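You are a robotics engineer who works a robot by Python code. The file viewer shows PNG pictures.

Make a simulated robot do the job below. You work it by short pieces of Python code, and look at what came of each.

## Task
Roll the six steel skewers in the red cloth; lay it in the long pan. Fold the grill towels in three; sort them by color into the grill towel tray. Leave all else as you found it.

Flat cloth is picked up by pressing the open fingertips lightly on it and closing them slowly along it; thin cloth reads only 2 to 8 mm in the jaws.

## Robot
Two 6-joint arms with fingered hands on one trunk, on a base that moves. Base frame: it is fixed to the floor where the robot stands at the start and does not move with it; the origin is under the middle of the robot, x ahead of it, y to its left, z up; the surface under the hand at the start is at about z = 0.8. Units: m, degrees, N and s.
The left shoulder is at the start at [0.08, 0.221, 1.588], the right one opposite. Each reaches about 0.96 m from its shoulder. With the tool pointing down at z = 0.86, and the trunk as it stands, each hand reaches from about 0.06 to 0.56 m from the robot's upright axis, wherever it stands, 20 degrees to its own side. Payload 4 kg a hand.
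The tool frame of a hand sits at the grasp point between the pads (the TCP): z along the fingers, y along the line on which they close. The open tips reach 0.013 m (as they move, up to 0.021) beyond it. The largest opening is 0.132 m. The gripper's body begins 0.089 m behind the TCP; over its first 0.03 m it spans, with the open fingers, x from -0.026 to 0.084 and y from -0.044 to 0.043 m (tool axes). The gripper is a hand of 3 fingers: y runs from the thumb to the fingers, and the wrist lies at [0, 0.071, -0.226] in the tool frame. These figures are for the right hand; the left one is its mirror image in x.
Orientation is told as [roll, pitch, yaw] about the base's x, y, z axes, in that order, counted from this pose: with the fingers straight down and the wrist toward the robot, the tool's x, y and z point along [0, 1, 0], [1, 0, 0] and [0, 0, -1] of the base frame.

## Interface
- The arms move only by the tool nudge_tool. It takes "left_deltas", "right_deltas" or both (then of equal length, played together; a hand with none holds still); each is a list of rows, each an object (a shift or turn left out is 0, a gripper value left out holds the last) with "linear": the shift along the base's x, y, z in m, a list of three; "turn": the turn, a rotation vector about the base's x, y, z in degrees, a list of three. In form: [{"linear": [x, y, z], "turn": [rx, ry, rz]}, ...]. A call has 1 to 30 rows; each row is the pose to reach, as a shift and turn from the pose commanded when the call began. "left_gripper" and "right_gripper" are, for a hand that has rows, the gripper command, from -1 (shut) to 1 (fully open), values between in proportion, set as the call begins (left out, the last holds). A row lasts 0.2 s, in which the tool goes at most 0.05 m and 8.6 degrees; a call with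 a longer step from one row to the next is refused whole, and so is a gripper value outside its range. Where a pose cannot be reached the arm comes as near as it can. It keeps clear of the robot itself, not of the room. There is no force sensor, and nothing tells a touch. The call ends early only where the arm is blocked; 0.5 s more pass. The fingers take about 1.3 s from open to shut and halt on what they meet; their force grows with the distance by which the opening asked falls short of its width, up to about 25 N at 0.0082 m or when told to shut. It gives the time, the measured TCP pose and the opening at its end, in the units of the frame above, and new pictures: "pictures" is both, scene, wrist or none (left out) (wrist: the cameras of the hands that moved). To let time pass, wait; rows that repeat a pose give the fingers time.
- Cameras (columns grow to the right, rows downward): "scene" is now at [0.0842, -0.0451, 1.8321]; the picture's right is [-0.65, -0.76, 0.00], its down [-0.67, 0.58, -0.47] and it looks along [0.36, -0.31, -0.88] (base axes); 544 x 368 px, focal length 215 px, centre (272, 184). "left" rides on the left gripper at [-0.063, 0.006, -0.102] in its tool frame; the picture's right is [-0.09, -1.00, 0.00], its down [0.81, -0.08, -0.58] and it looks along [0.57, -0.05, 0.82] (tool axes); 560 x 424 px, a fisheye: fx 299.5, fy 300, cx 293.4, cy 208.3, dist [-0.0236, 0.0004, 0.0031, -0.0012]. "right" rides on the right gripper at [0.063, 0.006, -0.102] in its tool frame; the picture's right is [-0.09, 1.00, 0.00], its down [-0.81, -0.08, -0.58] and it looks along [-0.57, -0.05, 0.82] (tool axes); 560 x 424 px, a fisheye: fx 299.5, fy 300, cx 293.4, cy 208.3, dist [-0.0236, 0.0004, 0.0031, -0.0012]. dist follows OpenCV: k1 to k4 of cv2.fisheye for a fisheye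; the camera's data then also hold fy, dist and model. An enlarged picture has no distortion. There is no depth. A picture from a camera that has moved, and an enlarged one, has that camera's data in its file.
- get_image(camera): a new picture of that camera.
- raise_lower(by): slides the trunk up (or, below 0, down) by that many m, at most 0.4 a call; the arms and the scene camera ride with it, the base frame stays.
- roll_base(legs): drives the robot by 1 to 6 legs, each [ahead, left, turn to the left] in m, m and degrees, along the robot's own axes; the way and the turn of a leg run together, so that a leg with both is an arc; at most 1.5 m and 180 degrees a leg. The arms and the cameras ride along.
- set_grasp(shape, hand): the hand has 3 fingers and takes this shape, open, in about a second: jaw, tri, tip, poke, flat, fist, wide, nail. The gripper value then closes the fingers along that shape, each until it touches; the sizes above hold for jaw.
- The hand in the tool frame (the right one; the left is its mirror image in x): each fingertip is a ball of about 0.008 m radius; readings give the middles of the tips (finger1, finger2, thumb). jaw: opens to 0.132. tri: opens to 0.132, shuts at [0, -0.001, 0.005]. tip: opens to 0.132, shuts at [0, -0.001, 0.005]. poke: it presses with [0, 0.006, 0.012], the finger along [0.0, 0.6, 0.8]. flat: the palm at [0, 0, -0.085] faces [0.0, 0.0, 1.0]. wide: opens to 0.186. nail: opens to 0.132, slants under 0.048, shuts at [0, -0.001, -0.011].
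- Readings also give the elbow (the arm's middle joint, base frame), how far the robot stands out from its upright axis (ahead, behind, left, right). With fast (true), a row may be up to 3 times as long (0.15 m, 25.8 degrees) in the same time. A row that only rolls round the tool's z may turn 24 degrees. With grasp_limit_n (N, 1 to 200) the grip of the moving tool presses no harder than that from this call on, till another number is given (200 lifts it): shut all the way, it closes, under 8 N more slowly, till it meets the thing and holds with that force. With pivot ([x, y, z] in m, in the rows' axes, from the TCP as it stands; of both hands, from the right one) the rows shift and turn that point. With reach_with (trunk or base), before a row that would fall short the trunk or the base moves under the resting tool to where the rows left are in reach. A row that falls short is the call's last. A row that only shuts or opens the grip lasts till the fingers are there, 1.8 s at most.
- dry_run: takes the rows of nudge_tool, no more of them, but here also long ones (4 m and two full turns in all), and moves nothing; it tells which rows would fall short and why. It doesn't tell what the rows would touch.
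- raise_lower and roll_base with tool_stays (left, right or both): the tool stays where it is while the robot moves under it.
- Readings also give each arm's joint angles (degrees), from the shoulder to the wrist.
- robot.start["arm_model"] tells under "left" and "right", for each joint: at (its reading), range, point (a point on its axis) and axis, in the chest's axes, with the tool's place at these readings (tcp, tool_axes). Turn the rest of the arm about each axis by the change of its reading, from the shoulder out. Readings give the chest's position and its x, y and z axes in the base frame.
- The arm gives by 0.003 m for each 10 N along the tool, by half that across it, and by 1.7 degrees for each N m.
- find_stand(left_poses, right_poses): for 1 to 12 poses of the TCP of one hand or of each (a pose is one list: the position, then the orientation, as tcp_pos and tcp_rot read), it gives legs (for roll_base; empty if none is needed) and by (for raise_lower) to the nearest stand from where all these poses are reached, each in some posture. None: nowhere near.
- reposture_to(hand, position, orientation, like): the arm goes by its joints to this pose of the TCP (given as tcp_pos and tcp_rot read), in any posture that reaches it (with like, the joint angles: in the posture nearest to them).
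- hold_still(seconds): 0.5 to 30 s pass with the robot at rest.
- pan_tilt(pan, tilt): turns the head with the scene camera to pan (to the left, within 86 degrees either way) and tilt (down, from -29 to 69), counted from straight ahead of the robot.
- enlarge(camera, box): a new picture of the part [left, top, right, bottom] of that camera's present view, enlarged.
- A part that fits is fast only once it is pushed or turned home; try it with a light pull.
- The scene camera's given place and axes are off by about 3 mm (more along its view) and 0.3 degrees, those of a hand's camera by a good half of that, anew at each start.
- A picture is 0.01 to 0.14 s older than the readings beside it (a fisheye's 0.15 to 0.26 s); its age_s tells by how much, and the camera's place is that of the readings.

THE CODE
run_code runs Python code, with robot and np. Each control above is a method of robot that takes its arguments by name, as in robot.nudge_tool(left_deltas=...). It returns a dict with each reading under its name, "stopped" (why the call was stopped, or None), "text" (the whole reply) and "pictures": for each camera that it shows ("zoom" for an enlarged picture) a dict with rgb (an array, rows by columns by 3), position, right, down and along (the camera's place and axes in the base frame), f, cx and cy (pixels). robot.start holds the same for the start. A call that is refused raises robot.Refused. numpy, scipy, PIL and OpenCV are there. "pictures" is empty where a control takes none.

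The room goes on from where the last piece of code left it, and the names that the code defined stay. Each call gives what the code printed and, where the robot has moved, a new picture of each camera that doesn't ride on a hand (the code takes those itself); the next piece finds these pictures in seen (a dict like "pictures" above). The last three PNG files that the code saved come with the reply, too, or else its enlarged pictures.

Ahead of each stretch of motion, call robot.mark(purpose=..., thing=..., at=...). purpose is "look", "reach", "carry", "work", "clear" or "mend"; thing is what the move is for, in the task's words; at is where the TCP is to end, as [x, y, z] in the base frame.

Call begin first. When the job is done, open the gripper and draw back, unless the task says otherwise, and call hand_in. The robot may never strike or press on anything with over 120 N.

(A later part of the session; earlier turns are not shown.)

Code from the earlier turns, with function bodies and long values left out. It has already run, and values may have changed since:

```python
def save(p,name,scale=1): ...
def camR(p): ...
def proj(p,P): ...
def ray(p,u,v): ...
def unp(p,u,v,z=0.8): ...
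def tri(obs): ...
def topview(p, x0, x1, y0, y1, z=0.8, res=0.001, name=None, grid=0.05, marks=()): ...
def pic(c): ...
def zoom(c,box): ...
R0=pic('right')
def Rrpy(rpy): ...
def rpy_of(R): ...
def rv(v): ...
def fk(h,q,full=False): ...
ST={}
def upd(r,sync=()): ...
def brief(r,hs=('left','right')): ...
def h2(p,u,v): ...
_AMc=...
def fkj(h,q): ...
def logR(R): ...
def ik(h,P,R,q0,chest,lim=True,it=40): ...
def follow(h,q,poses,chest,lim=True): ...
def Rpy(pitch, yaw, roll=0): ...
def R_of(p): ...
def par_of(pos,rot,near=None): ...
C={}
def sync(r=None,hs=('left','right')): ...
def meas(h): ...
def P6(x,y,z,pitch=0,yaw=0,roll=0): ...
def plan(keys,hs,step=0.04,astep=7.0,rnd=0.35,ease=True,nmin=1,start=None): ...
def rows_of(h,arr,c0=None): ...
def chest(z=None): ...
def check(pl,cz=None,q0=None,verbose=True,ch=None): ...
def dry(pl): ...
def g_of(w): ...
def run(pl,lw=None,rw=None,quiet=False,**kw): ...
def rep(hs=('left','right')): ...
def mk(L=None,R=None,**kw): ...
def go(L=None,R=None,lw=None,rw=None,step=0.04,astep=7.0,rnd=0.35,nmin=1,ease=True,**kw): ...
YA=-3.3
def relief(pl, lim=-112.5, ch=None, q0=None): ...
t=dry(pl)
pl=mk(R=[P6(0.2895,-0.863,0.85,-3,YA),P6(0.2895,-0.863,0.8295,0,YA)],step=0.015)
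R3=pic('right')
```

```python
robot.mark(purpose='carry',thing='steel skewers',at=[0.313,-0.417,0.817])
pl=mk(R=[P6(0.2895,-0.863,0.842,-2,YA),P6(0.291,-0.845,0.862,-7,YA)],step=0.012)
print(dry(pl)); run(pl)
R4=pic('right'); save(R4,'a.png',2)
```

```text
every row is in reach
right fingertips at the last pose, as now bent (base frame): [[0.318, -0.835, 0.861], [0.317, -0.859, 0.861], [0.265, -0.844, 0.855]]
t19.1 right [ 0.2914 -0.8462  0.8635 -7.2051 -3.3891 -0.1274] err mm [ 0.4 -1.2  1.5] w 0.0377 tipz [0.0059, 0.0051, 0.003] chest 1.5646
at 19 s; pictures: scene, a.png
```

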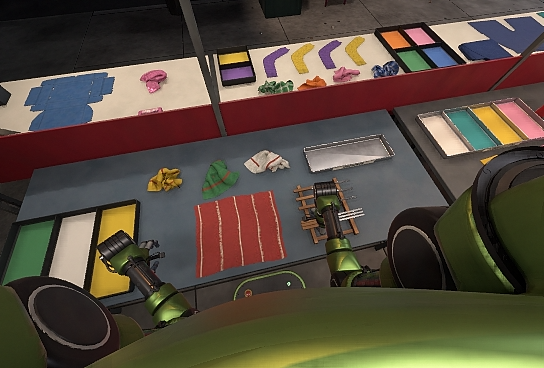

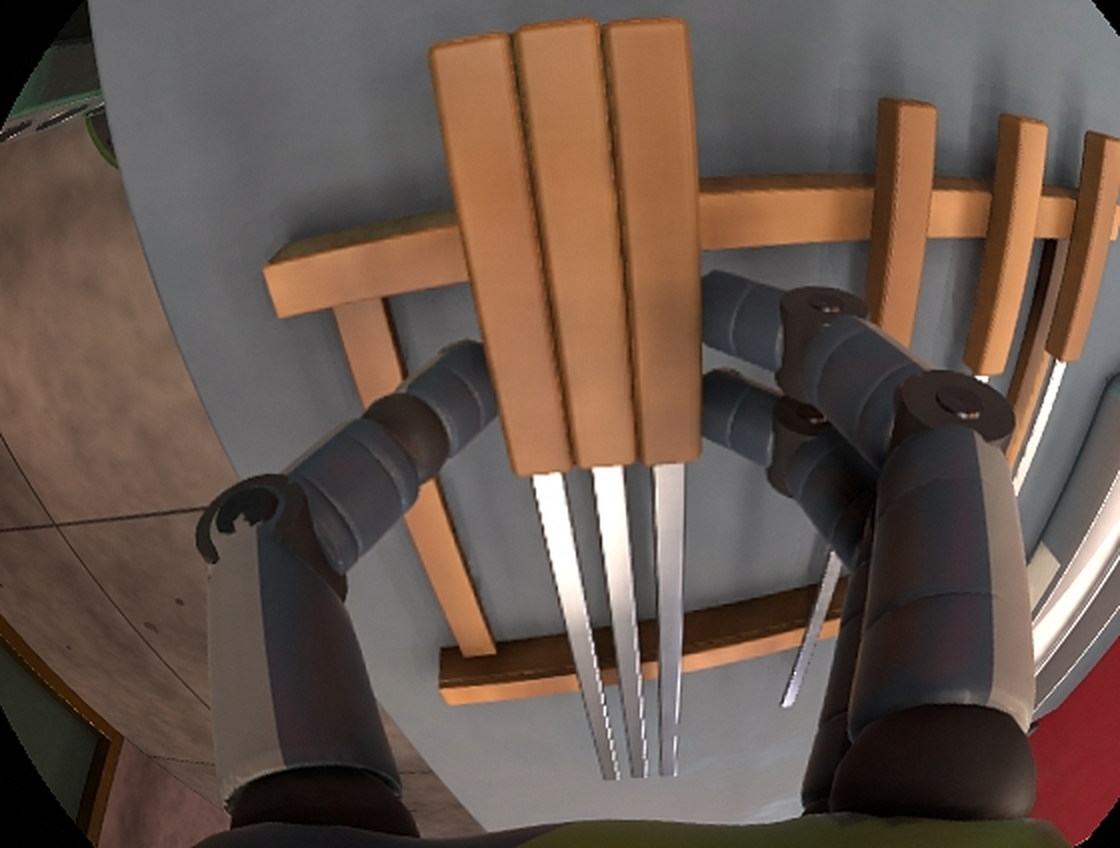

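```python
pl=mk(R=[P6(0.305,-0.60,0.864,-7,YA),P6(0.3135,-0.418,0.852,-2,YA),P6(0.3135,-0.418,0.8165,0,YA)],step=0.035)
pl['right']=np.vstack([pl['right']])
check(pl); t=dry(pl); print(t); print(pl['right'][-5:])
if 'short' not in t:
    run(pl)
    R5=pic('right'); save(R5,'a.png',2)
```

```text
right n 15 bad [(14, np.float64(0.0067))] min [ -49.   -9.    0.   26.   -3. -114.   -7.] max [  5.  32.   0.  89.  28. -87.  44.] maxstep 22.0
right hand would fall short: row 15 (row 15: the arm is stretched; short by 0.004 m and 0.0 degrees; the last pose is in reach with the trunk moved by -0.1 m; with reach_with the robot looks for a place from which the rows are in reach)
right fingertips at the last pose, as now bent (base frame): [[0.34, -0.408, 0.812], [0.339, -0.432, 0.812], [0.287, -0.417, 0.814]]
[[ 0.3097 -0.4988  0.8573 -4.2187 -3.3     0.    ]
 [ 0.3113 -0.4661  0.8552 -3.3225 -3.3     0.    ]
 [ 0.3128 -0.4335  0.8529 -2.4211 -3.3     0.    ]
 [ 0.3135 -0.418   0.8296 -0.7375 -3.3     0.    ]
 [ 0.3135 -0.418   0.8165  0.     -3.3     0.    ]]
at 21 s; pictures: scene
```

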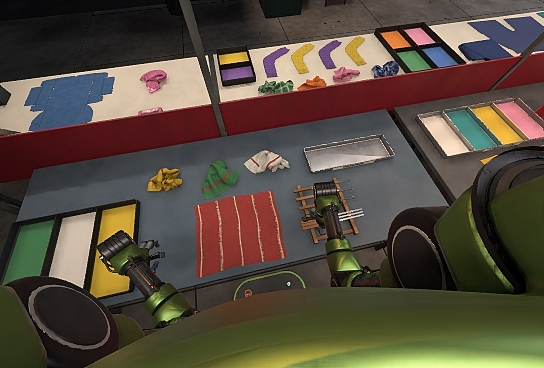

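```python
pl=mk(R=[P6(0.305,-0.60,0.864,-7,YA),P6(0.3135,-0.418,0.853,0,YA,0.7)],step=0.035)
t=dry(pl); print(t)
if 'short' not in t:
    run(pl)
    e0={h:meas(h)-C[h] for h in C}
    z0=ST['chest position'][2]
    upd(robot.raise_lower(by=-0.028)); dz=ST['chest position'][2]-z0; print(dz)
    for h in C: C[h][2]+=dz
    rep()
    R5=pic('right'); save(R5,'a.png',2)
```

```text
every row is in reach
right fingertips at the last pose, as now bent (base frame): [[0.34, -0.408, 0.849], [0.339, -0.432, 0.849], [0.287, -0.417, 0.851]]
t27.6 right [ 0.311  -0.4202  0.8538 -0.1364 -3.4988  0.5928] err mm [-2.5 -2.2  0.8] w 0.0379 tipz [0.0059, 0.0051, 0.003] chest 1.5648
-0.026499999999999968
t28.8 left [  0.3269  -0.1655   0.8952 -22.1233  -3.655   -0.3571] err mm [-3.1  4.5  1.7] w 0.0499 tipz [0.0051, 0.0046, 0.0047] chest 1.5383
t28.8 right [ 0.311  -0.4183  0.8267 -0.1303 -3.499   0.493 ] err mm [-2.5 -0.3  0.2] w 0.0379 tipz [0.0059, 0.0051, 0.003] chest 1.5383
at 29 s; pictures: scene, a.png
```

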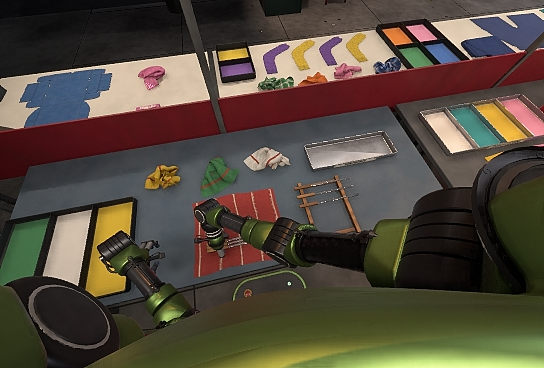

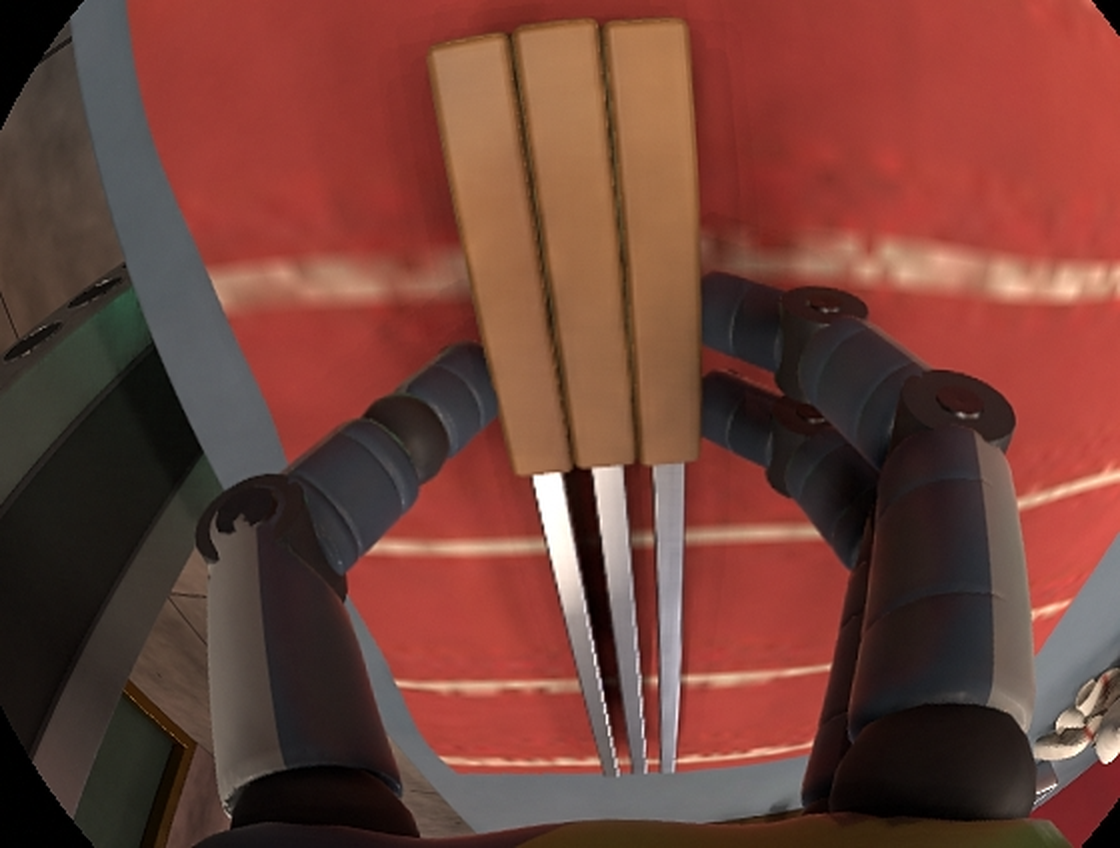

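```python
go(R=[P6(0.3145,-0.418,0.816,0,YA,0.7)],step=0.006)
robot.mark(purpose='clear',thing='steel skewers',at=[0.3145,-0.418,0.85])
go(R=[C['right']],rw=0.056)
R6=pic('right'); save(R6,'a.png',2)
robot.mark(purpose='reach',thing='steel skewers',at=[0.431,-0.870,0.83])
pl=mk(R=[P6(0.316,-0.42,0.858,-3,YA),P6(0.39,-0.62,0.875,-16,YA),P6(0.430,-0.80,0.875,-15,YA),P6(0.431,-0.870,0.868,-12,YA)],step=0.045)
relief(pl,-113.5); check(pl); t=dry(pl); print(t); print(pl['right'][:,3])
```

```text
t32.1 right [ 0.3124 -0.419   0.8138 -0.1364 -3.4988  0.5928] err mm [-2.1 -1.  -2.2] w 0.0379 tipz [0.0059, 0.0051, 0.003] chest 1.5383
t33.1 right [ 0.3118 -0.4195  0.8146 -0.1303 -3.499   0.493 ] err mm [-2.7 -1.5 -1.4] w 0.0569 tipz [0.0049, 0.0052, 0.0041] chest 1.5383
right n 13 bad [] min [ -49.    3.    0.   49.   -4. -112.  -10.] max [  9.  23.   0.  84.  28. -98.  47.] maxstep 13.0
every row is in reach
right fingertips at the last pose, as now bent (base frame): [[0.465, -0.861, 0.87], [0.464, -0.885, 0.87], [0.392, -0.869, 0.856]]
[ -1.7986  -4.8771  -7.432   -9.9868 -12.4718 -14.3642 -15.4557 -15.6231 -15.3951 -15.16   -14.4229 -12.7171 -12.    ]
at 33 s; pictures: scene, a.png
```

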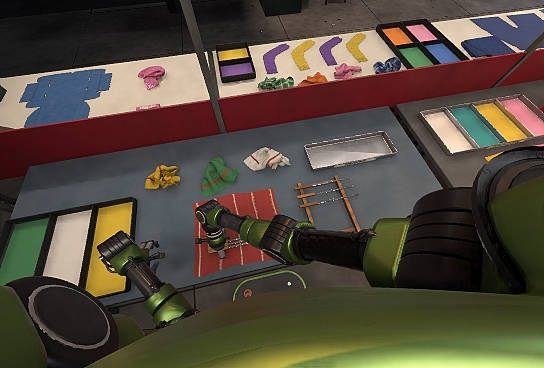

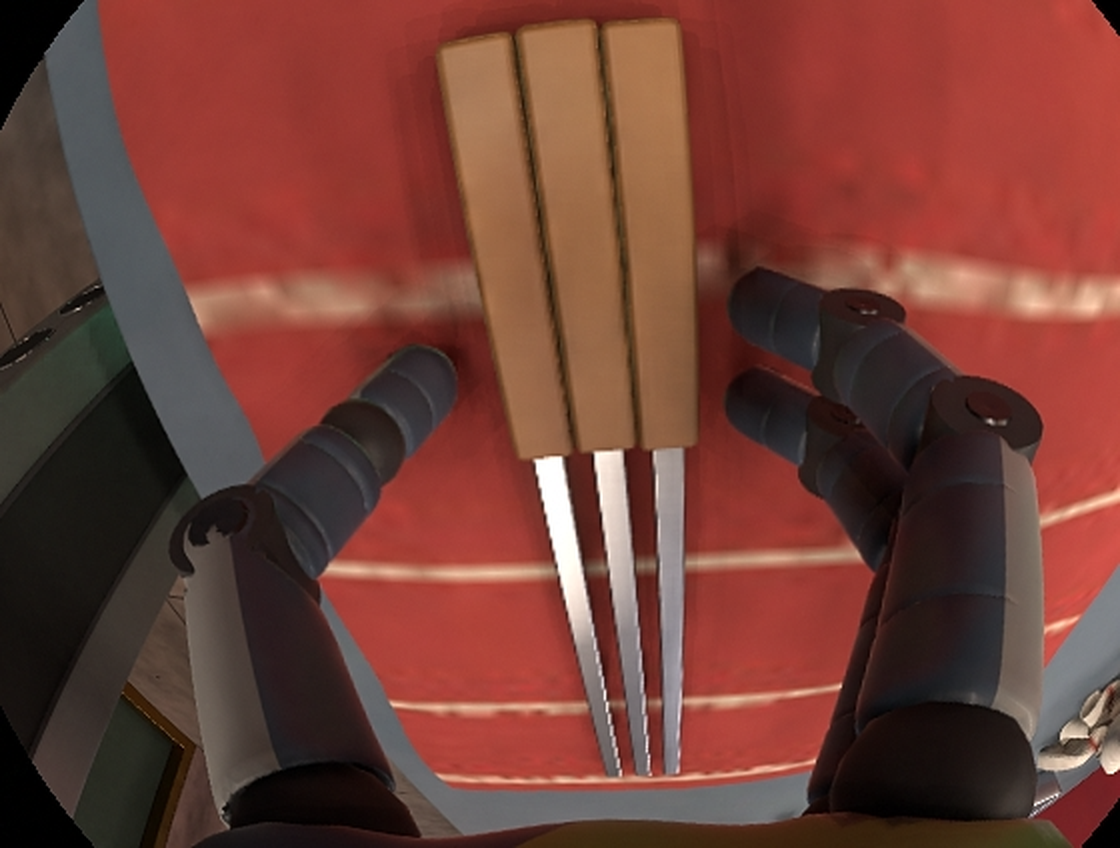

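```python
run(pl,rw=0.122)
R7=pic('right'); save(R7,'a.png',2)
topview(R7,0.30,0.56,-1.15,-0.76,z=0.831,res=0.0005,name='b.png')
# height check from the laid handles
for z in (0.808,0.810,0.812,0.814):
    a=unp(R6,*h2(R6,438,48)[1:],z); b=unp(R6,*h2(R6,682,20)[1:],z); c=unp(R6,*h2(R6,516,459)[1:],z); d=unp(R6,*h2(R6,696,446)[1:],z)
    print(z,a,b,c,d,np.linalg.norm(a-c),np.linalg.norm(b-d),np.linalg.norm(a-b))
z=0.831
a=unp(R3,*h2(R3,430,48)[1:],z); b=unp(R3,*h2(R3,689,19)[1:],z); c=unp(R3,*h2(R3,514,476)[1:],z); d=unp(R3,*h2(R3,701,462)[1:],z)
print(z,a,b,c,d,np.linalg.norm(a-c),np.linalg.norm(b-d),np.linalg.norm(a-b))
```

```text
t37.2 right [  0.4277  -0.8701   0.869  -12.2141  -3.2466  -0.1002] err mm [-3.3 -0.1  1. ] w 0.1236 tipz [0.0056, 0.0059, 0.0053] chest 1.5377
0.808 [ 0.2981 -0.3492  0.808 ] [ 0.3409 -0.3513  0.808 ] [ 0.2937 -0.4401  0.808 ] [ 0.3357 -0.4428  0.808 ] 0.0910321308768289 0.09164382562486346 0.04285879168330509
0.81 [ 0.2985 -0.3493  0.81  ] [ 0.3406 -0.3514  0.81  ] [ 0.2942 -0.4386  0.81  ] [ 0.3355 -0.4413  0.81  ] 0.08936792373100028 0.08996843575969228 0.04207526715527386
0.812 [ 0.299  -0.3495  0.812 ] [ 0.3402 -0.3515  0.812 ] [ 0.2948 -0.4371  0.812 ] [ 0.3353 -0.4397  0.812 ] 0.08770371658517155 0.08829304589452111 0.04129174262724273
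0.814 [ 0.2995 -0.3496  0.814 ] [ 0.3399 -0.3516  0.814 ] [ 0.2953 -0.4356  0.814 ] [ 0.335  -0.4381  0.814 ] 0.08603950943934298 0.08661765602934998 0.04050821809921161
0.831 [ 0.2738 -0.7937  0.831 ] [ 0.3156 -0.7959  0.831 ] [ 0.2694 -0.8831  0.831 ] [ 0.3109 -0.8856  0.831 ] 0.0894667202605872 0.08985419916443917 0.0418892280064441
at 37 s; pictures: scene, a.png, b.png
```

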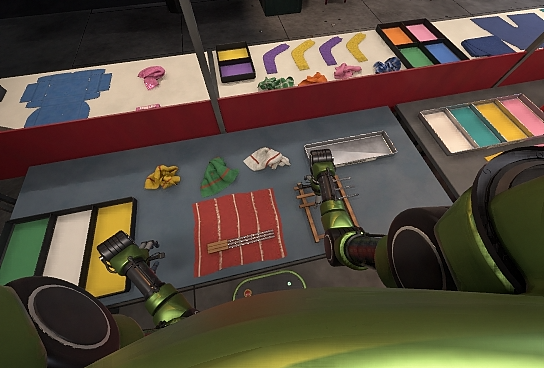

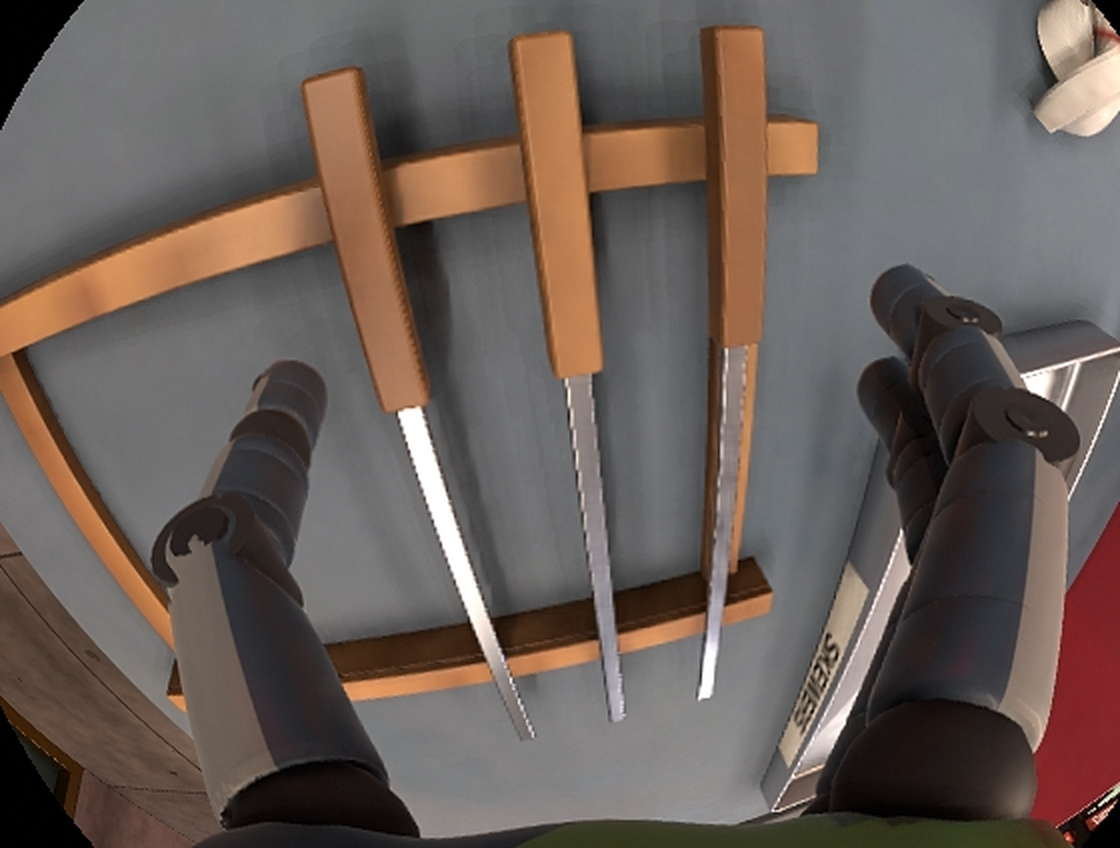

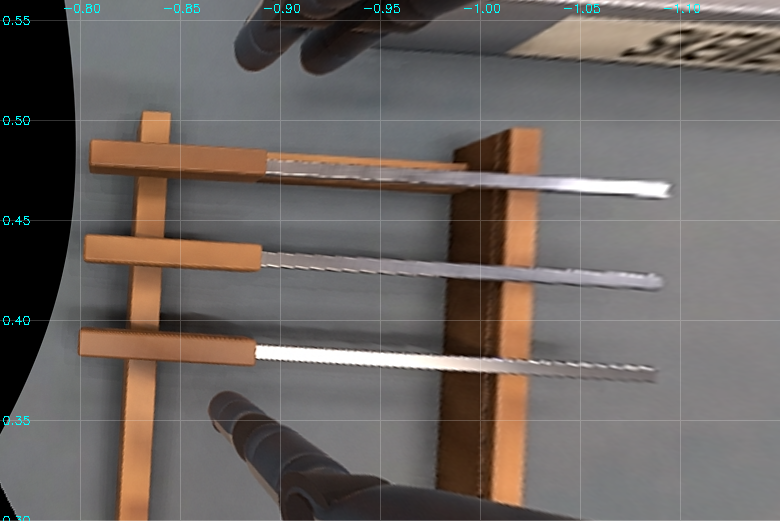

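```python
sync()
pl=mk(R=[P6(0.432,-0.871,0.848,-3,YA),P6(0.432,-0.871,0.830,0,YA)],step=0.015)
t=dry(pl); print(t); assert 'short' not in t
run(pl)
robot.mark(purpose='work',thing='steel skewers',at=[0.432,-0.871,0.830])
go(R=[C['right']],rw=0.0,grasp_limit_n=18)
assert 0.035<ST['right_gripper_width']<0.042
robot.mark(purpose='carry',thing='steel skewers',at=[0.312,-0.419,0.827])
pl=mk(R=[P6(0.432,-0.871,0.842,-3,YA),P6(0.428,-0.853,0.862,-9,YA)],step=0.012)
t=dry(pl); print(t); assert 'short' not in t
run(pl)
R8=pic('right'); save(R8,'a.png',2)
```

```text
every row is in reach
right fingertips at the last pose, as now bent (base frame): [[0.502, -0.864, 0.823], [0.501, -0.888, 0.823], [0.363, -0.868, 0.824]]
t38.5 right [ 0.4329 -0.8729  0.8282 -0.2053 -3.1997  0.0887] err mm [ 0.9 -1.9 -1.8] w 0.1236 tipz [0.0056, 0.0059, 0.0053] chest 1.5377
t43.7 right [ 0.4329 -0.8727  0.8277 -0.2109 -3.1993  0.1885] err mm [ 0.9 -1.7 -2.3] w 0.0371 tipz [0.0047, 0.0054, 0.0035] chest 1.5377
every row is in reach
right fingertips at the last pose, as now bent (base frame): [[0.456, -0.843, 0.86], [0.455, -0.867, 0.86], [0.403, -0.852, 0.852]]
t45.4 right [ 0.4292 -0.8536  0.8602 -8.7032 -3.1914 -0.1864] err mm [ 1.2 -0.6 -1.8] w 0.0371 tipz [0.0047, 0.0054, 0.0035] chest 1.5377
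at 46 s; pictures: scene, a.png
```

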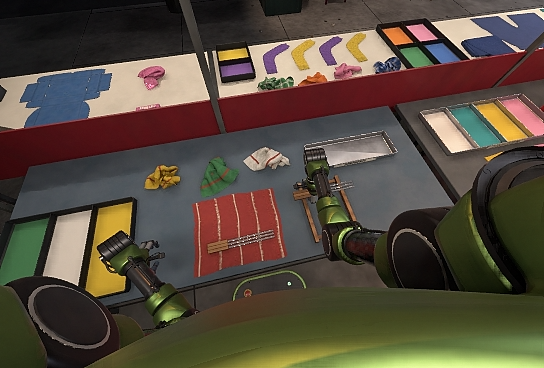

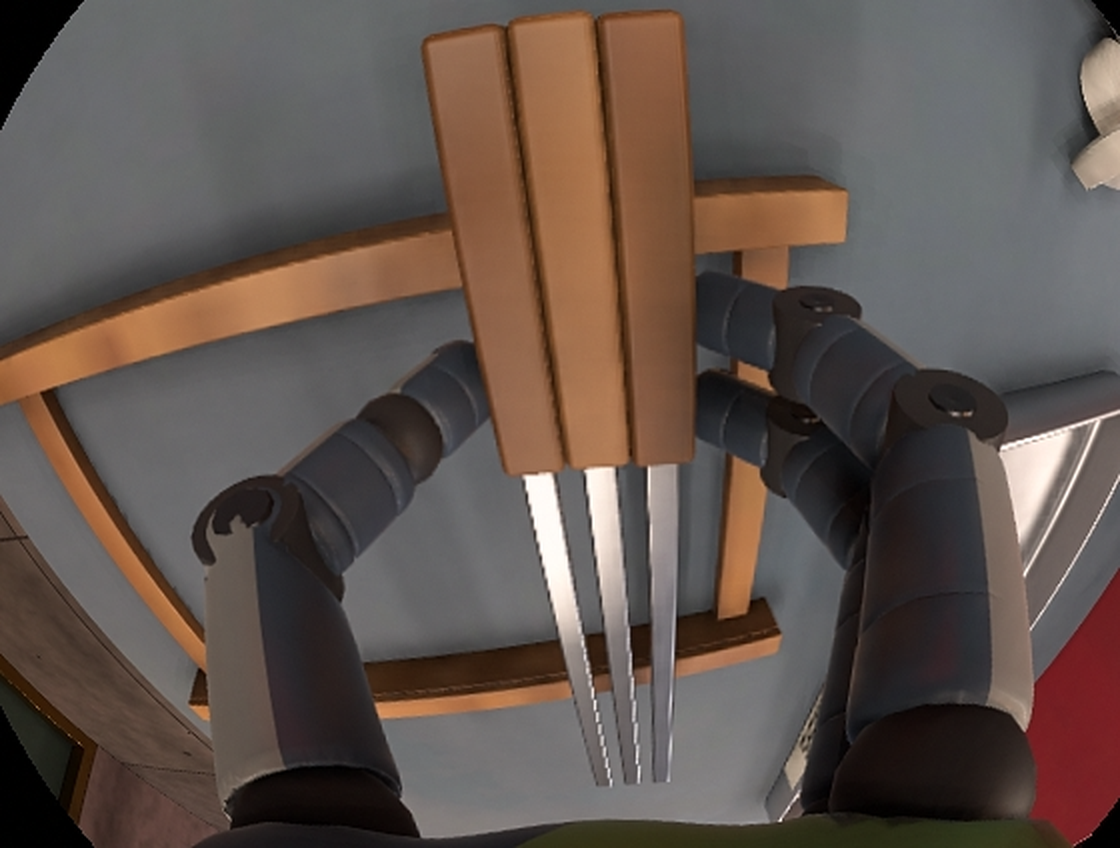

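```python
pl=mk(R=[P6(0.385,-0.68,0.868,-14,YA),P6(0.33,-0.50,0.858,-7,YA,0.5),P6(0.313,-0.419,0.848,0,YA,1.2),P6(0.313,-0.419,0.83,0,YA,1.5)],step=0.035)
relief(pl,-113.5); check(pl); t=dry(pl); print(t); assert 'short' not in t
run(pl)
R9=pic('right'); save(R9,'a.png',2)
```

```text
right n 15 bad [] min [ -49.    2.    0.   43.   -2. -113.   -5.] max [  4.  25.   0.  84.  30. -96.  45.] maxstep 11.0
every row is in reach
right fingertips at the last pose, as now bent (base frame): [[0.341, -0.409, 0.824], [0.339, -0.433, 0.823], [0.287, -0.418, 0.825]]
t51.2 right [ 0.3141 -0.4191  0.8282 -0.0855 -3.499   1.3974] err mm [ 1.1 -0.1 -1.8] w 0.0376 tipz [0.005, 0.0051, 0.0041] chest 1.5374
at 51 s; pictures: scene, a.png
```

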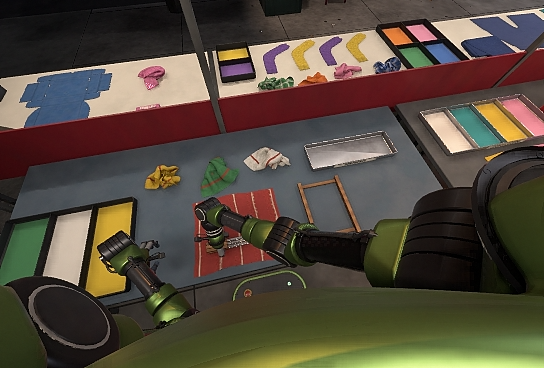

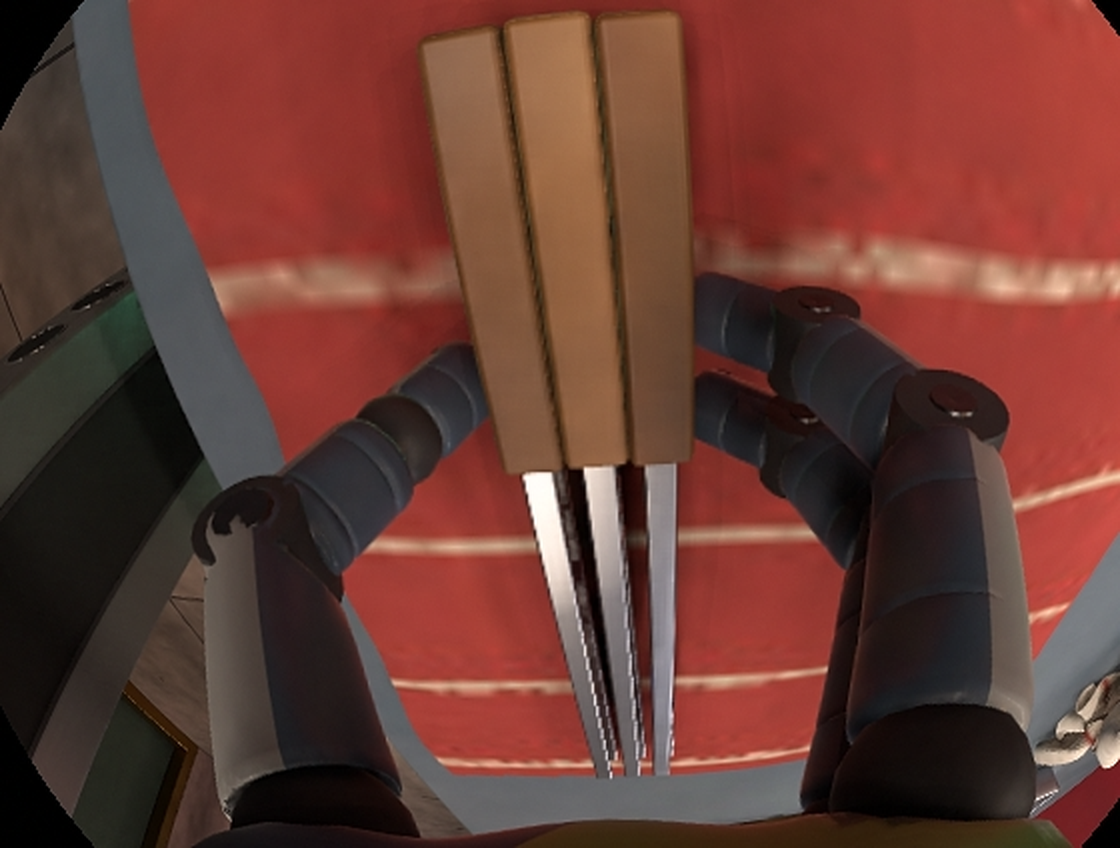

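```python
go(R=[P6(0.313,-0.419,0.8208,0,YA,1.7)],step=0.005)
robot.mark(purpose='clear',thing='steel skewers',at=[0.30,-0.5,0.88])
go(R=[C['right']],rw=0.054)
R10=pic('right'); save(R10,'a.png',2)
# test poses for the first fold
for cz in (1.537,1.50,1.47):
  print('cz',cz)
  for h,yw,y in (('right',-90+YA,-0.61),('left',90+YA,-0.355)):
    q=np.array(ST[h+'_joint angles'],float)
    for a in np.linspace(0,1,8): q,e=ik(h,[0.3,y,0.86],Rpy(-10,YA+(yw-YA)*a),q,chest(cz),lim=False)
    for x,z,pt in ((0.22,0.812,-40),(0.22,0.812,-30),(0.22,0.812,-15),(0.28,0.87,0),(0.345,0.83,30),(0.345,0.83,40),(0.45,0.83,10),(0.535,0.812,0),(0.535,0.812,10),(0.535,0.812,20),(0.35,0.98,-20),(0.2,0.82,-30),(0.2,0.82,-50)):
        q2,e=ik(h,[x,y,z],Rpy(pt,yw),q,chest(cz),lim=False)
        ok=e<0.002 and np.all(q2>=_AMc[h]['lo']) and np.all(q2<=_AMc[h]['hi'])
        if e<0.002:q=q2
        if not ok: print('  ',h,x,z,pt,q2.round(),round(e,3))
```

```text
t54.2 right [ 0.3138 -0.4182  0.8204 -0.0101 -3.5014  1.8027] err mm [ 0.8  0.8 -0.4] w 0.0377 tipz [0.005, 0.0051, 0.0041] chest 1.5375
t56.3 right [ 0.3139 -0.4195  0.8199  0.0865 -3.6045  1.809 ] err mm [ 0.9 -0.5 -0.9] w 0.0538 tipz [0.0046, 0.0044, 0.0045] chest 1.5374
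cz 1.537
   right 0.22 0.812 -40 [-69. -31.   0.  89. -77. -12. 214.] 0.0
   right 0.535 0.812 10 [-14.  35.   0.  27.  43. -67.  89.] 0.029
   right 0.535 0.812 20 [-14.  36.   0.  27.  41. -75.  95.] 0.059
   right 0.2 0.82 -50 [-96. -30.   0.  84. -89. -39. 235.] 0.0
   left 0.535 0.812 10 [ 10.  40.   0.  13.  40. -75.  66.] 0.011
   left 0.535 0.812 20 [  9.  46.   0.   2.  37. -77.  71.] 0.044
   left 0.2 0.82 -50 [ 123.  -35.    0.   87.   11. -109.  -54.] 0.0
cz 1.5
   right 0.22 0.812 -40 [-69. -35.   0.  98. -55. -14. 191.] 0.0
   right 0.535 0.812 10 [-14.  43.   0.  14.  46. -65.  84.] 0.002
   right 0.535 0.812 20 [-14.  50.   0.   2.  44. -68.  87.] 0.042
   right 0.2 0.82 -50 [-96. -34.   0.  93. -83. -39. 226.] 0.0
   left 0.535 0.812 20 [  9.  48.   0.   2.  38. -80.  72.] 0.021
   left 0.2 0.82 -50 [ 123.  -39.    0.   96.   11. -115.  -53.] 0.0
cz 1.47
   right 0.22 0.812 -40 [-69. -37.   0. 104. -43. -17. 179.] 0.0
   right 0.535 0.812 20 [-14.  36.   0.  36.  41. -82. 100.] 0.018
   right 0.2 0.82 -50 [-96. -37.   0. 100. -77. -40. 219.] 0.0
   left 0.345 0.83 40 [  11.   11.    0.   66.   40. -117.  101.] 0.0
   left 0.2 0.82 -50 [ 123.  -42.    0.  103.   12. -119.  -52.] 0.0
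at 56 s; pictures: scene, a.png
```

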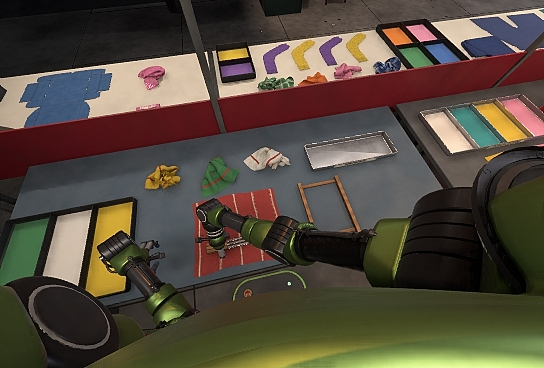

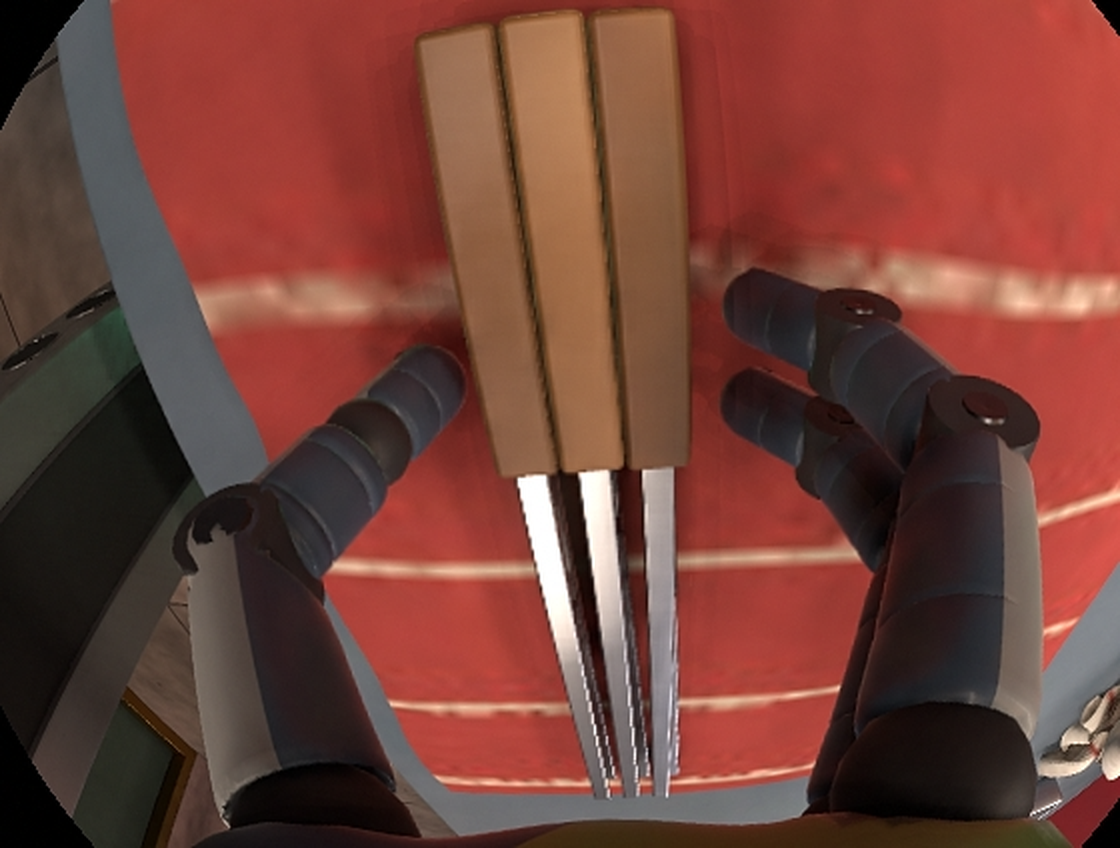

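```python
sync()
YR=-90+YA; YL=90+YA
robot.mark(purpose='reach',thing='red cloth',at=[0.217,-0.61,0.812])
pl=mk(R=[P6(0.314,-0.422,0.862,0,YA-3,0),P6(0.275,-0.56,0.875,-12,YA-45),P6(0.222,-0.61,0.855,-15,YR)],
      L=[P6(0.32,-0.175,0.895,-22,YA+5),P6(0.27,-0.24,0.88,-18,YA+45),P6(0.235,-0.355,0.855,-15,YL)],step=0.04,astep=7.5)
check(pl); t=dry(pl); print(t); assert 'short' not in t
run(pl)
upd(robot.set_grasp(shape='tip',hand='right')); upd(robot.set_grasp(shape='tip',hand='left'))
print(ST['text'])
Ra=pic('right'); La=pic('left'); save(Ra,'a.png',2); save(La,'b.png',2)
```

```text
left n 14 bad [] min [  27.  -35.    0.  104.  -11. -112.  -36.] max [ 40. -13.   0. 108.  41. -83.  49.] maxstep 8.0
right n 14 bad [] min [ -48.  -30.    0.   49.   30. -102.   47.] max [-37.  23.   0. 106.  36. -43. 105.] maxstep 13.0
left hand would fall short: row 9, 10, 11, 12, 13, 14 (row 9: the arm would meet the robot's body; short by 0.003 m and 1.0 degrees; the last pose is in reach with the trunk moved by -0.75 m; with reach_with the robot looks for a place from which the rows are in reach)
left fingertips at the last pose, as now bent (base frame): [[0.249, -0.323, 0.854], [0.226, -0.322, 0.848], [0.233, -0.39, 0.851]]
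right fingertips at the last pose, as now bent (base frame): [[0.233, -0.646, 0.852], [0.21, -0.645, 0.846], [0.225, -0.574, 0.851]]
Traceback (most recent call last):
  File "code24", line 7, in <module>
    check(pl); t=dry(pl); print(t); assert 'short' not in t
                                           ^^^^^^^^^^^^^^^^
AssertionError
at 56 s; pictures: scene
```

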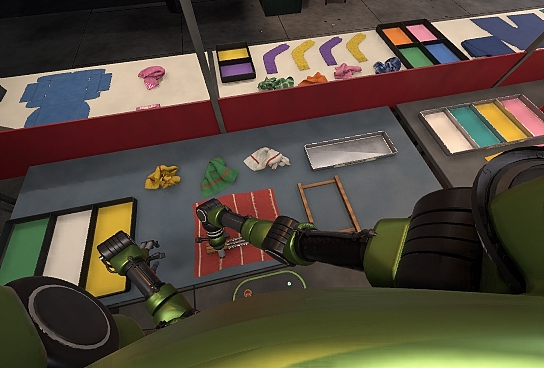

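```python
def dryk(L=None,R=None):
    a={}
    if L is not None: a['left_deltas']=rows_of('left',L)
    if R is not None: a['right_deltas']=rows_of('right',R)
    t=robot.dry_run(**a)['text']; return ' | '.join(l for l in t.split('\n') if 'fingertips' not in l)
for pt in (-15,-10,-5,0,5):
  for y in (-0.355,-0.375):
    print(pt,y,'L',dryk(L=[P6(0.30,-0.24,0.87,-15,YA+45),P6(0.27,y,0.85,pt,YL),P6(0.232,y,0.835,pt,YL),P6(0.228,y,0.812,pt,YL)])[:110])
  print(pt,'R',dryk(R=[P6(0.275,-0.56,0.875,-12,YA-45),P6(0.222,-0.61,0.845,pt,YR),P6(0.216,-0.61,0.812,pt,YR)])[:110])
```

```text
-15 -0.355 L left hand would fall short: row 2, 3, 4 (row 2: the arm would meet the robot's body; short by 0.047 m and 17.0
-15 -0.375 L left hand would fall short: row 2, 3, 4 (row 2: the arm would meet the robot's body; short by 0.063 m and 20.0
-15 R every row is in reach
-10 -0.355 L left hand would fall short: row 2, 3, 4 (row 2: the arm would meet the robot's body; short by 0.035 m and 14.0
-10 -0.375 L left hand would fall short: row 2, 3, 4 (row 2: the arm would meet the robot's body; short by 0.051 m and 16.0
-10 R every row is in reach
-5 -0.355 L left hand would fall short: row 2, 3, 4 (row 2: the arm would meet the robot's body; short by 0.018 m and 7.0 
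-5 -0.375 L left hand would fall short: row 2, 3, 4 (row 2: the arm would meet the robot's body; short by 0.035 m and 12.0
-5 R every row is in reach
0 -0.355 L left hand would fall short: row 3, 4 (row 3: the arm would meet the robot's body; short by 0.033 m and 0.0 deg
0 -0.375 L every row is in reach
0 R every row is in reach
5 -0.355 L left hand would fall short: row 3 (row 3: the arm would meet the robot's body; short by 0.009 m and 0.0 degree
5 -0.375 L every row is in reach
5 R every row is in reach
at 56 s; pictures: scene
```

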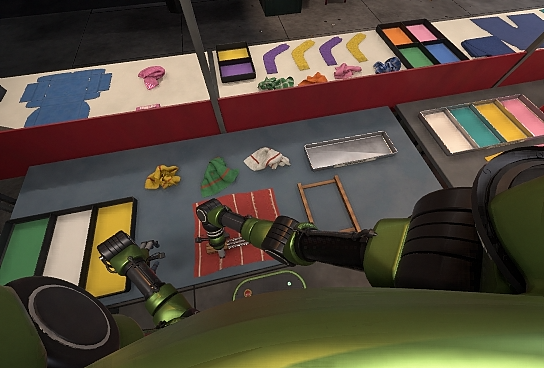

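```python
for y in (-0.66,-0.68,-0.70):
  for x in (0.21,0.24):
    print(y,x,[(pt,'ok' if 'every' in dryk(R=[P6(0.33,-0.56,0.875,-12,YA-45),P6(0.32,y,0.85,-12,YR),P6(0.27,y,0.85,pt,YR),P6(x,y,0.84,pt,YR),P6(x,y,0.812,pt,YR)]) else 'no') for pt in (0,-10,-20,-30,-40,-50)])
```

```text
-0.66 0.21 [(0, 'ok'), (-10, 'ok'), (-20, 'ok'), (-30, 'ok'), (-40, 'no'), (-50, 'no')]
-0.66 0.24 [(0, 'ok'), (-10, 'ok'), (-20, 'ok'), (-30, 'ok'), (-40, 'ok'), (-50, 'no')]
-0.68 0.21 [(0, 'ok'), (-10, 'ok'), (-20, 'ok'), (-30, 'ok'), (-40, 'ok'), (-50, 'no')]
-0.68 0.24 [(0, 'ok'), (-10, 'ok'), (-20, 'ok'), (-30, 'ok'), (-40, 'ok'), (-50, 'ok')]
-0.7 0.21 [(0, 'ok'), (-10, 'ok'), (-20, 'ok'), (-30, 'ok'), (-40, 'ok'), (-50, 'no')]
-0.7 0.24 [(0, 'ok'), (-10, 'ok'), (-20, 'ok'), (-30, 'ok'), (-40, 'ok'), (-50, 'ok')]
at 56 s; pictures: scene
```

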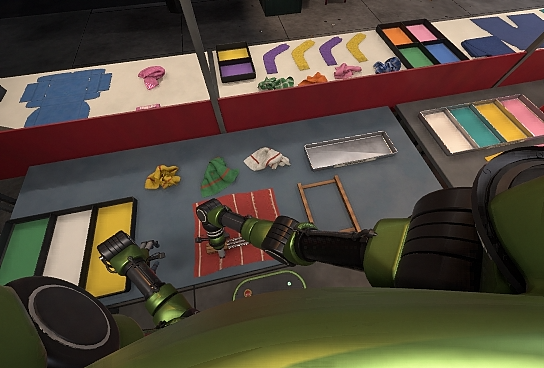

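```python
pl=mk(R=[P6(0.314,-0.424,0.866,0,YA-3,0),P6(0.28,-0.60,0.875,-14,YA-45),P6(0.218,-0.70,0.855,-25,YR)],
      L=[P6(0.325,-0.18,0.895,-22,YA+3),P6(0.33,-0.35,0.875,-20,YA+45),P6(0.231,-0.445,0.855,-25,YL)],step=0.04,astep=7.5)
check(pl); t=dry(pl); print(t); assert 'short' not in t
run(pl)
upd(robot.set_grasp(shape='tip',hand='right')); upd(robot.set_grasp(shape='tip',hand='left'))
upd(robot.roll_base(legs=[[0,0.09,0]])); sync()
print(ST['text'])
Ra=pic('right'); La=pic('left'); save(Ra,'a.png',2); save(La,'b.png',2)
```

```text
left n 15 bad [] min [ -21.  -40.    0.  104.  -11. -109.  -36.] max [ 37. -13.   0. 109.  45. -40.  75.] maxstep 13.0
right n 15 bad [] min [ -48.  -39.    0.   49.   30. -103.   46.] max [ -8.  23.   0. 108.  53. -51.  72.] maxstep 14.0
every row is in reach
left fingertips at the last pose, as now bent (base frame): [[0.245, -0.413, 0.857], [0.223, -0.412, 0.847], [0.23, -0.48, 0.851]]
right fingertips at the last pose, as now bent (base frame): [[0.229, -0.736, 0.854], [0.208, -0.735, 0.844], [0.221, -0.664, 0.852]]
t60.8 left [  0.2295  -0.4465   0.8567 -24.6371  86.9202   0.1168] err mm [-1.5 -1.5  1.7] w 0.0499 tipz [0.0051, 0.0046, 0.0047] chest 1.5371
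t60.8 right [  0.2178  -0.7003   0.8555 -25.2167 -93.0947  -0.3183] err mm [-0.2 -0.3  0.5] w 0.0538 tipz [0.0046, 0.0044, 0.0045] chest 1.5371
t: 64.7
left_tcp_pos: [0.2347, -0.3565, 0.8569]
left_tcp_rot: [-24.6, -1.5, 87.2]
left_gripper_width: 0.1316
left_shape: tip
left_fingertips: [[-0.0114, 0.074, 0.0056], [0.012, 0.0743, 0.0049], [-0.0008, -0.0764, 0.0052]]
left_joint angles: [-20.1, -40.3, 0.0, 108.2, 45.5, -41.3, 73.7]
left_elbow: [-0.132, -0.1588, 1.2247]
right_tcp_pos: [0.2238, -0.6101, 0.8555]
right_tcp_rot: [25.3, 1.0, -92.7]
right_gripper_width: 0.1318
right_shape: tip
right_fingertips: [[0.0119, 0.0742, 0.0046], [-0.0119, 0.073, 0.0058], [-0.0004, -0.0752, 0.004]]
right_joint angles: [-10.7, -39.7, 0.0, 107.0, 51.9, -48.8, 61.2]
right_elbow: [-0.173, -0.7149, 1.225]
trunk travel left (down, up): [-0.79, 0.05]
robot x, y, heading: [-0.0293, -0.4614, -3.8]
stands out: [0.293, 0.29, 0.36, 0.32]
chest position: [-0.0306, -0.4645, 1.5382]
chest axes: [[0.9978, -0.0661, 0.0003], [0.0661, 0.9978, 0.0012], [-0.0004, -0.0012, 1.0]]
head pan, tilt: [-12.0, 61.9]
at 65 s; pictures: scene, a.png, b.png
```

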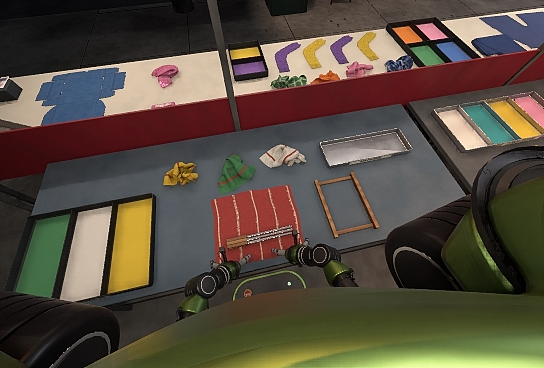

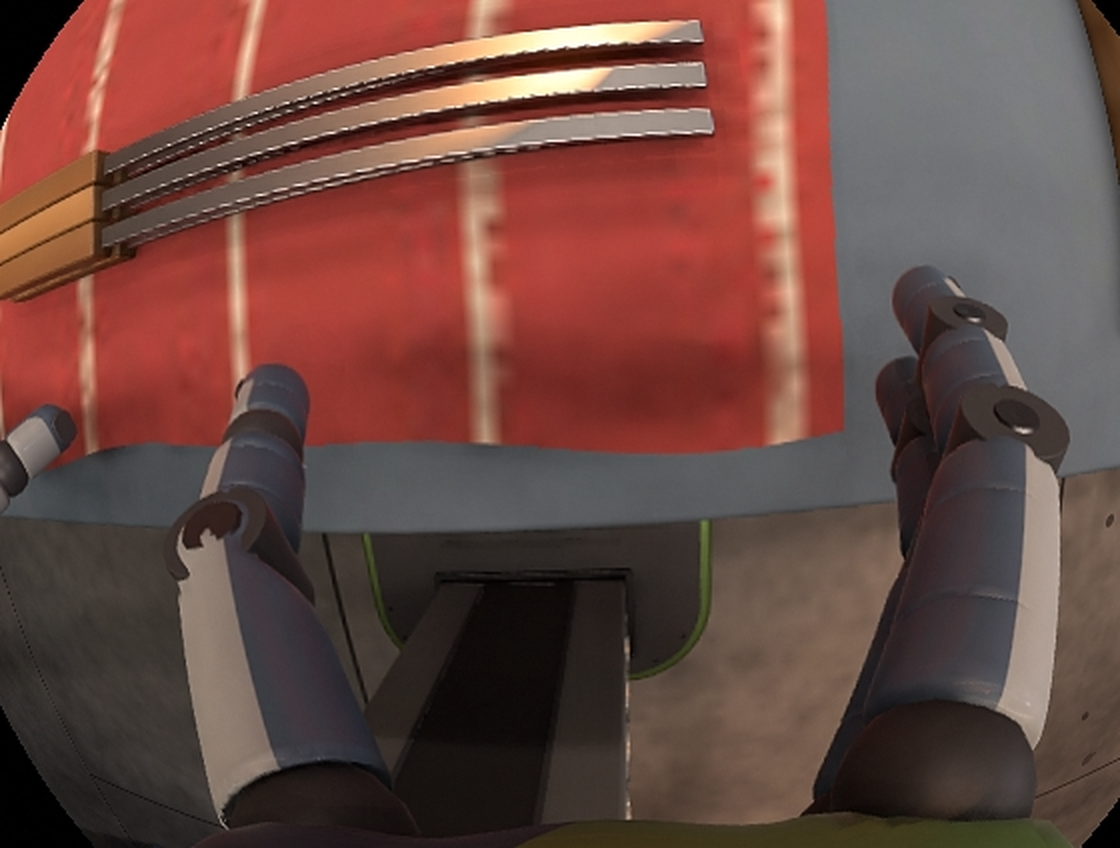

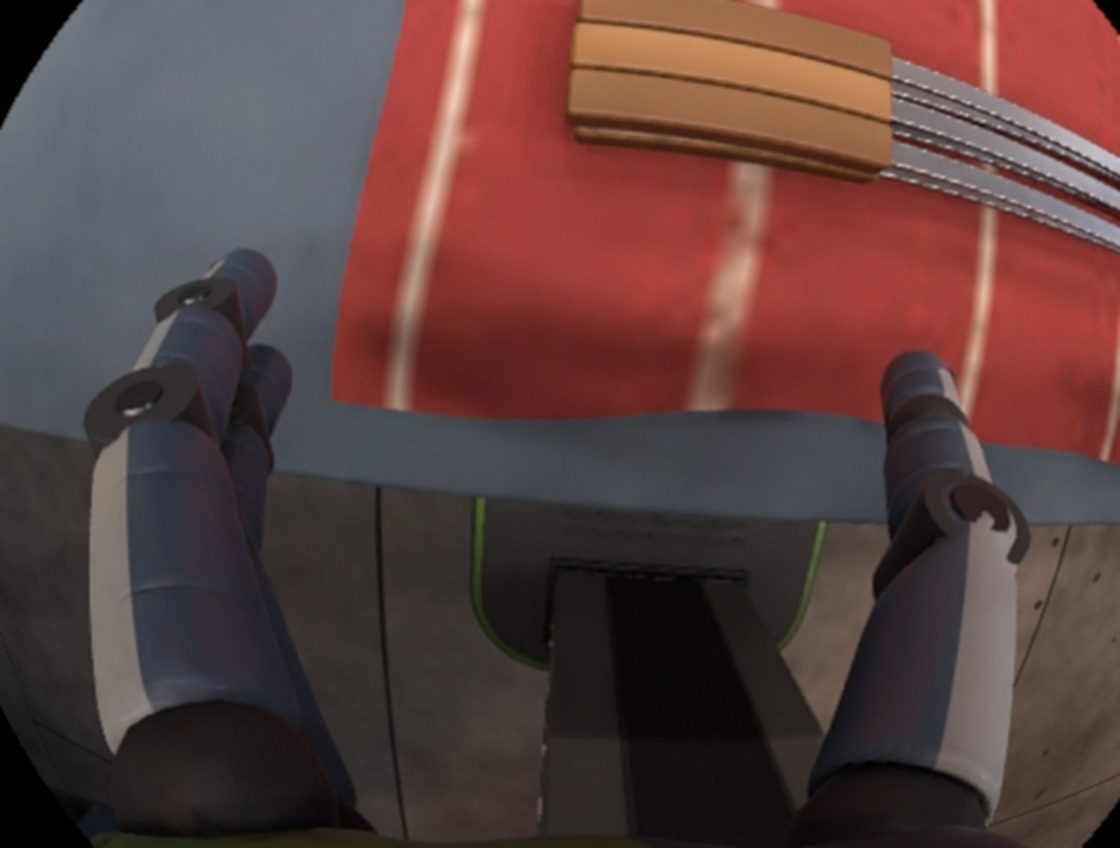

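```python
a=topview(La,0.16,0.36,-0.5,-0.25,z=0.8,res=0.0005,name='a.png',grid=0.02)
b=topview(Ra,0.16,0.36,-0.72,-0.47,z=0.8,res=0.0005,name='b.png',grid=0.02)
print('near right corner',tri([h2(Ra,844,431),h2(R0,354,578),h2(R6,441,777)]))
print('near right corner',tri([h2(Ra,844,431),h2(R0,354,578)]))
go(L=[P6(0.232,-0.356,0.835,-25,YL)],R=[P6(0.218,-0.61,0.835,-25,YR)],lw=0.04,rw=0.04,step=0.005)
print(ST['left_fingertips'],ST['right_fingertips'])
Ra2=pic('right'); La2=pic('left'); save(Ra2,'c.png',2)
```

```text
near right corner (array([ 0.1884, -0.6875,  0.7915]), [4.279913353040561, 2.3649999593524527, 3.623787443974091])
near right corner (array([ 0.1927, -0.6846,  0.7977]), [0.1868967594115742, 0.10876755642223505])
t66.6 left [  0.2324  -0.3551   0.8356 -25.1213  86.7973  -0.2594] err mm [0.4 0.9 0.6] w 0.0389 tipz [0.0056, 0.0052, 0.0042] chest 1.5387
t66.6 right [  0.2174  -0.6079   0.8348 -24.9423 -93.5283   0.0129] err mm [-0.6  2.1 -0.2] w 0.0408 tipz [0.0053, 0.005, 0.003] chest 1.5387
[[-0.0121, 0.0267, 0.0056], [0.0118, 0.0267, 0.0052], [0.0002, -0.0277, 0.0042]] [[0.0121, 0.0286, 0.0053], [-0.0123, 0.0281, 0.005], [0.0006, -0.027, 0.003]]
at 67 s; pictures: scene, a.png, b.png, c.png
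```

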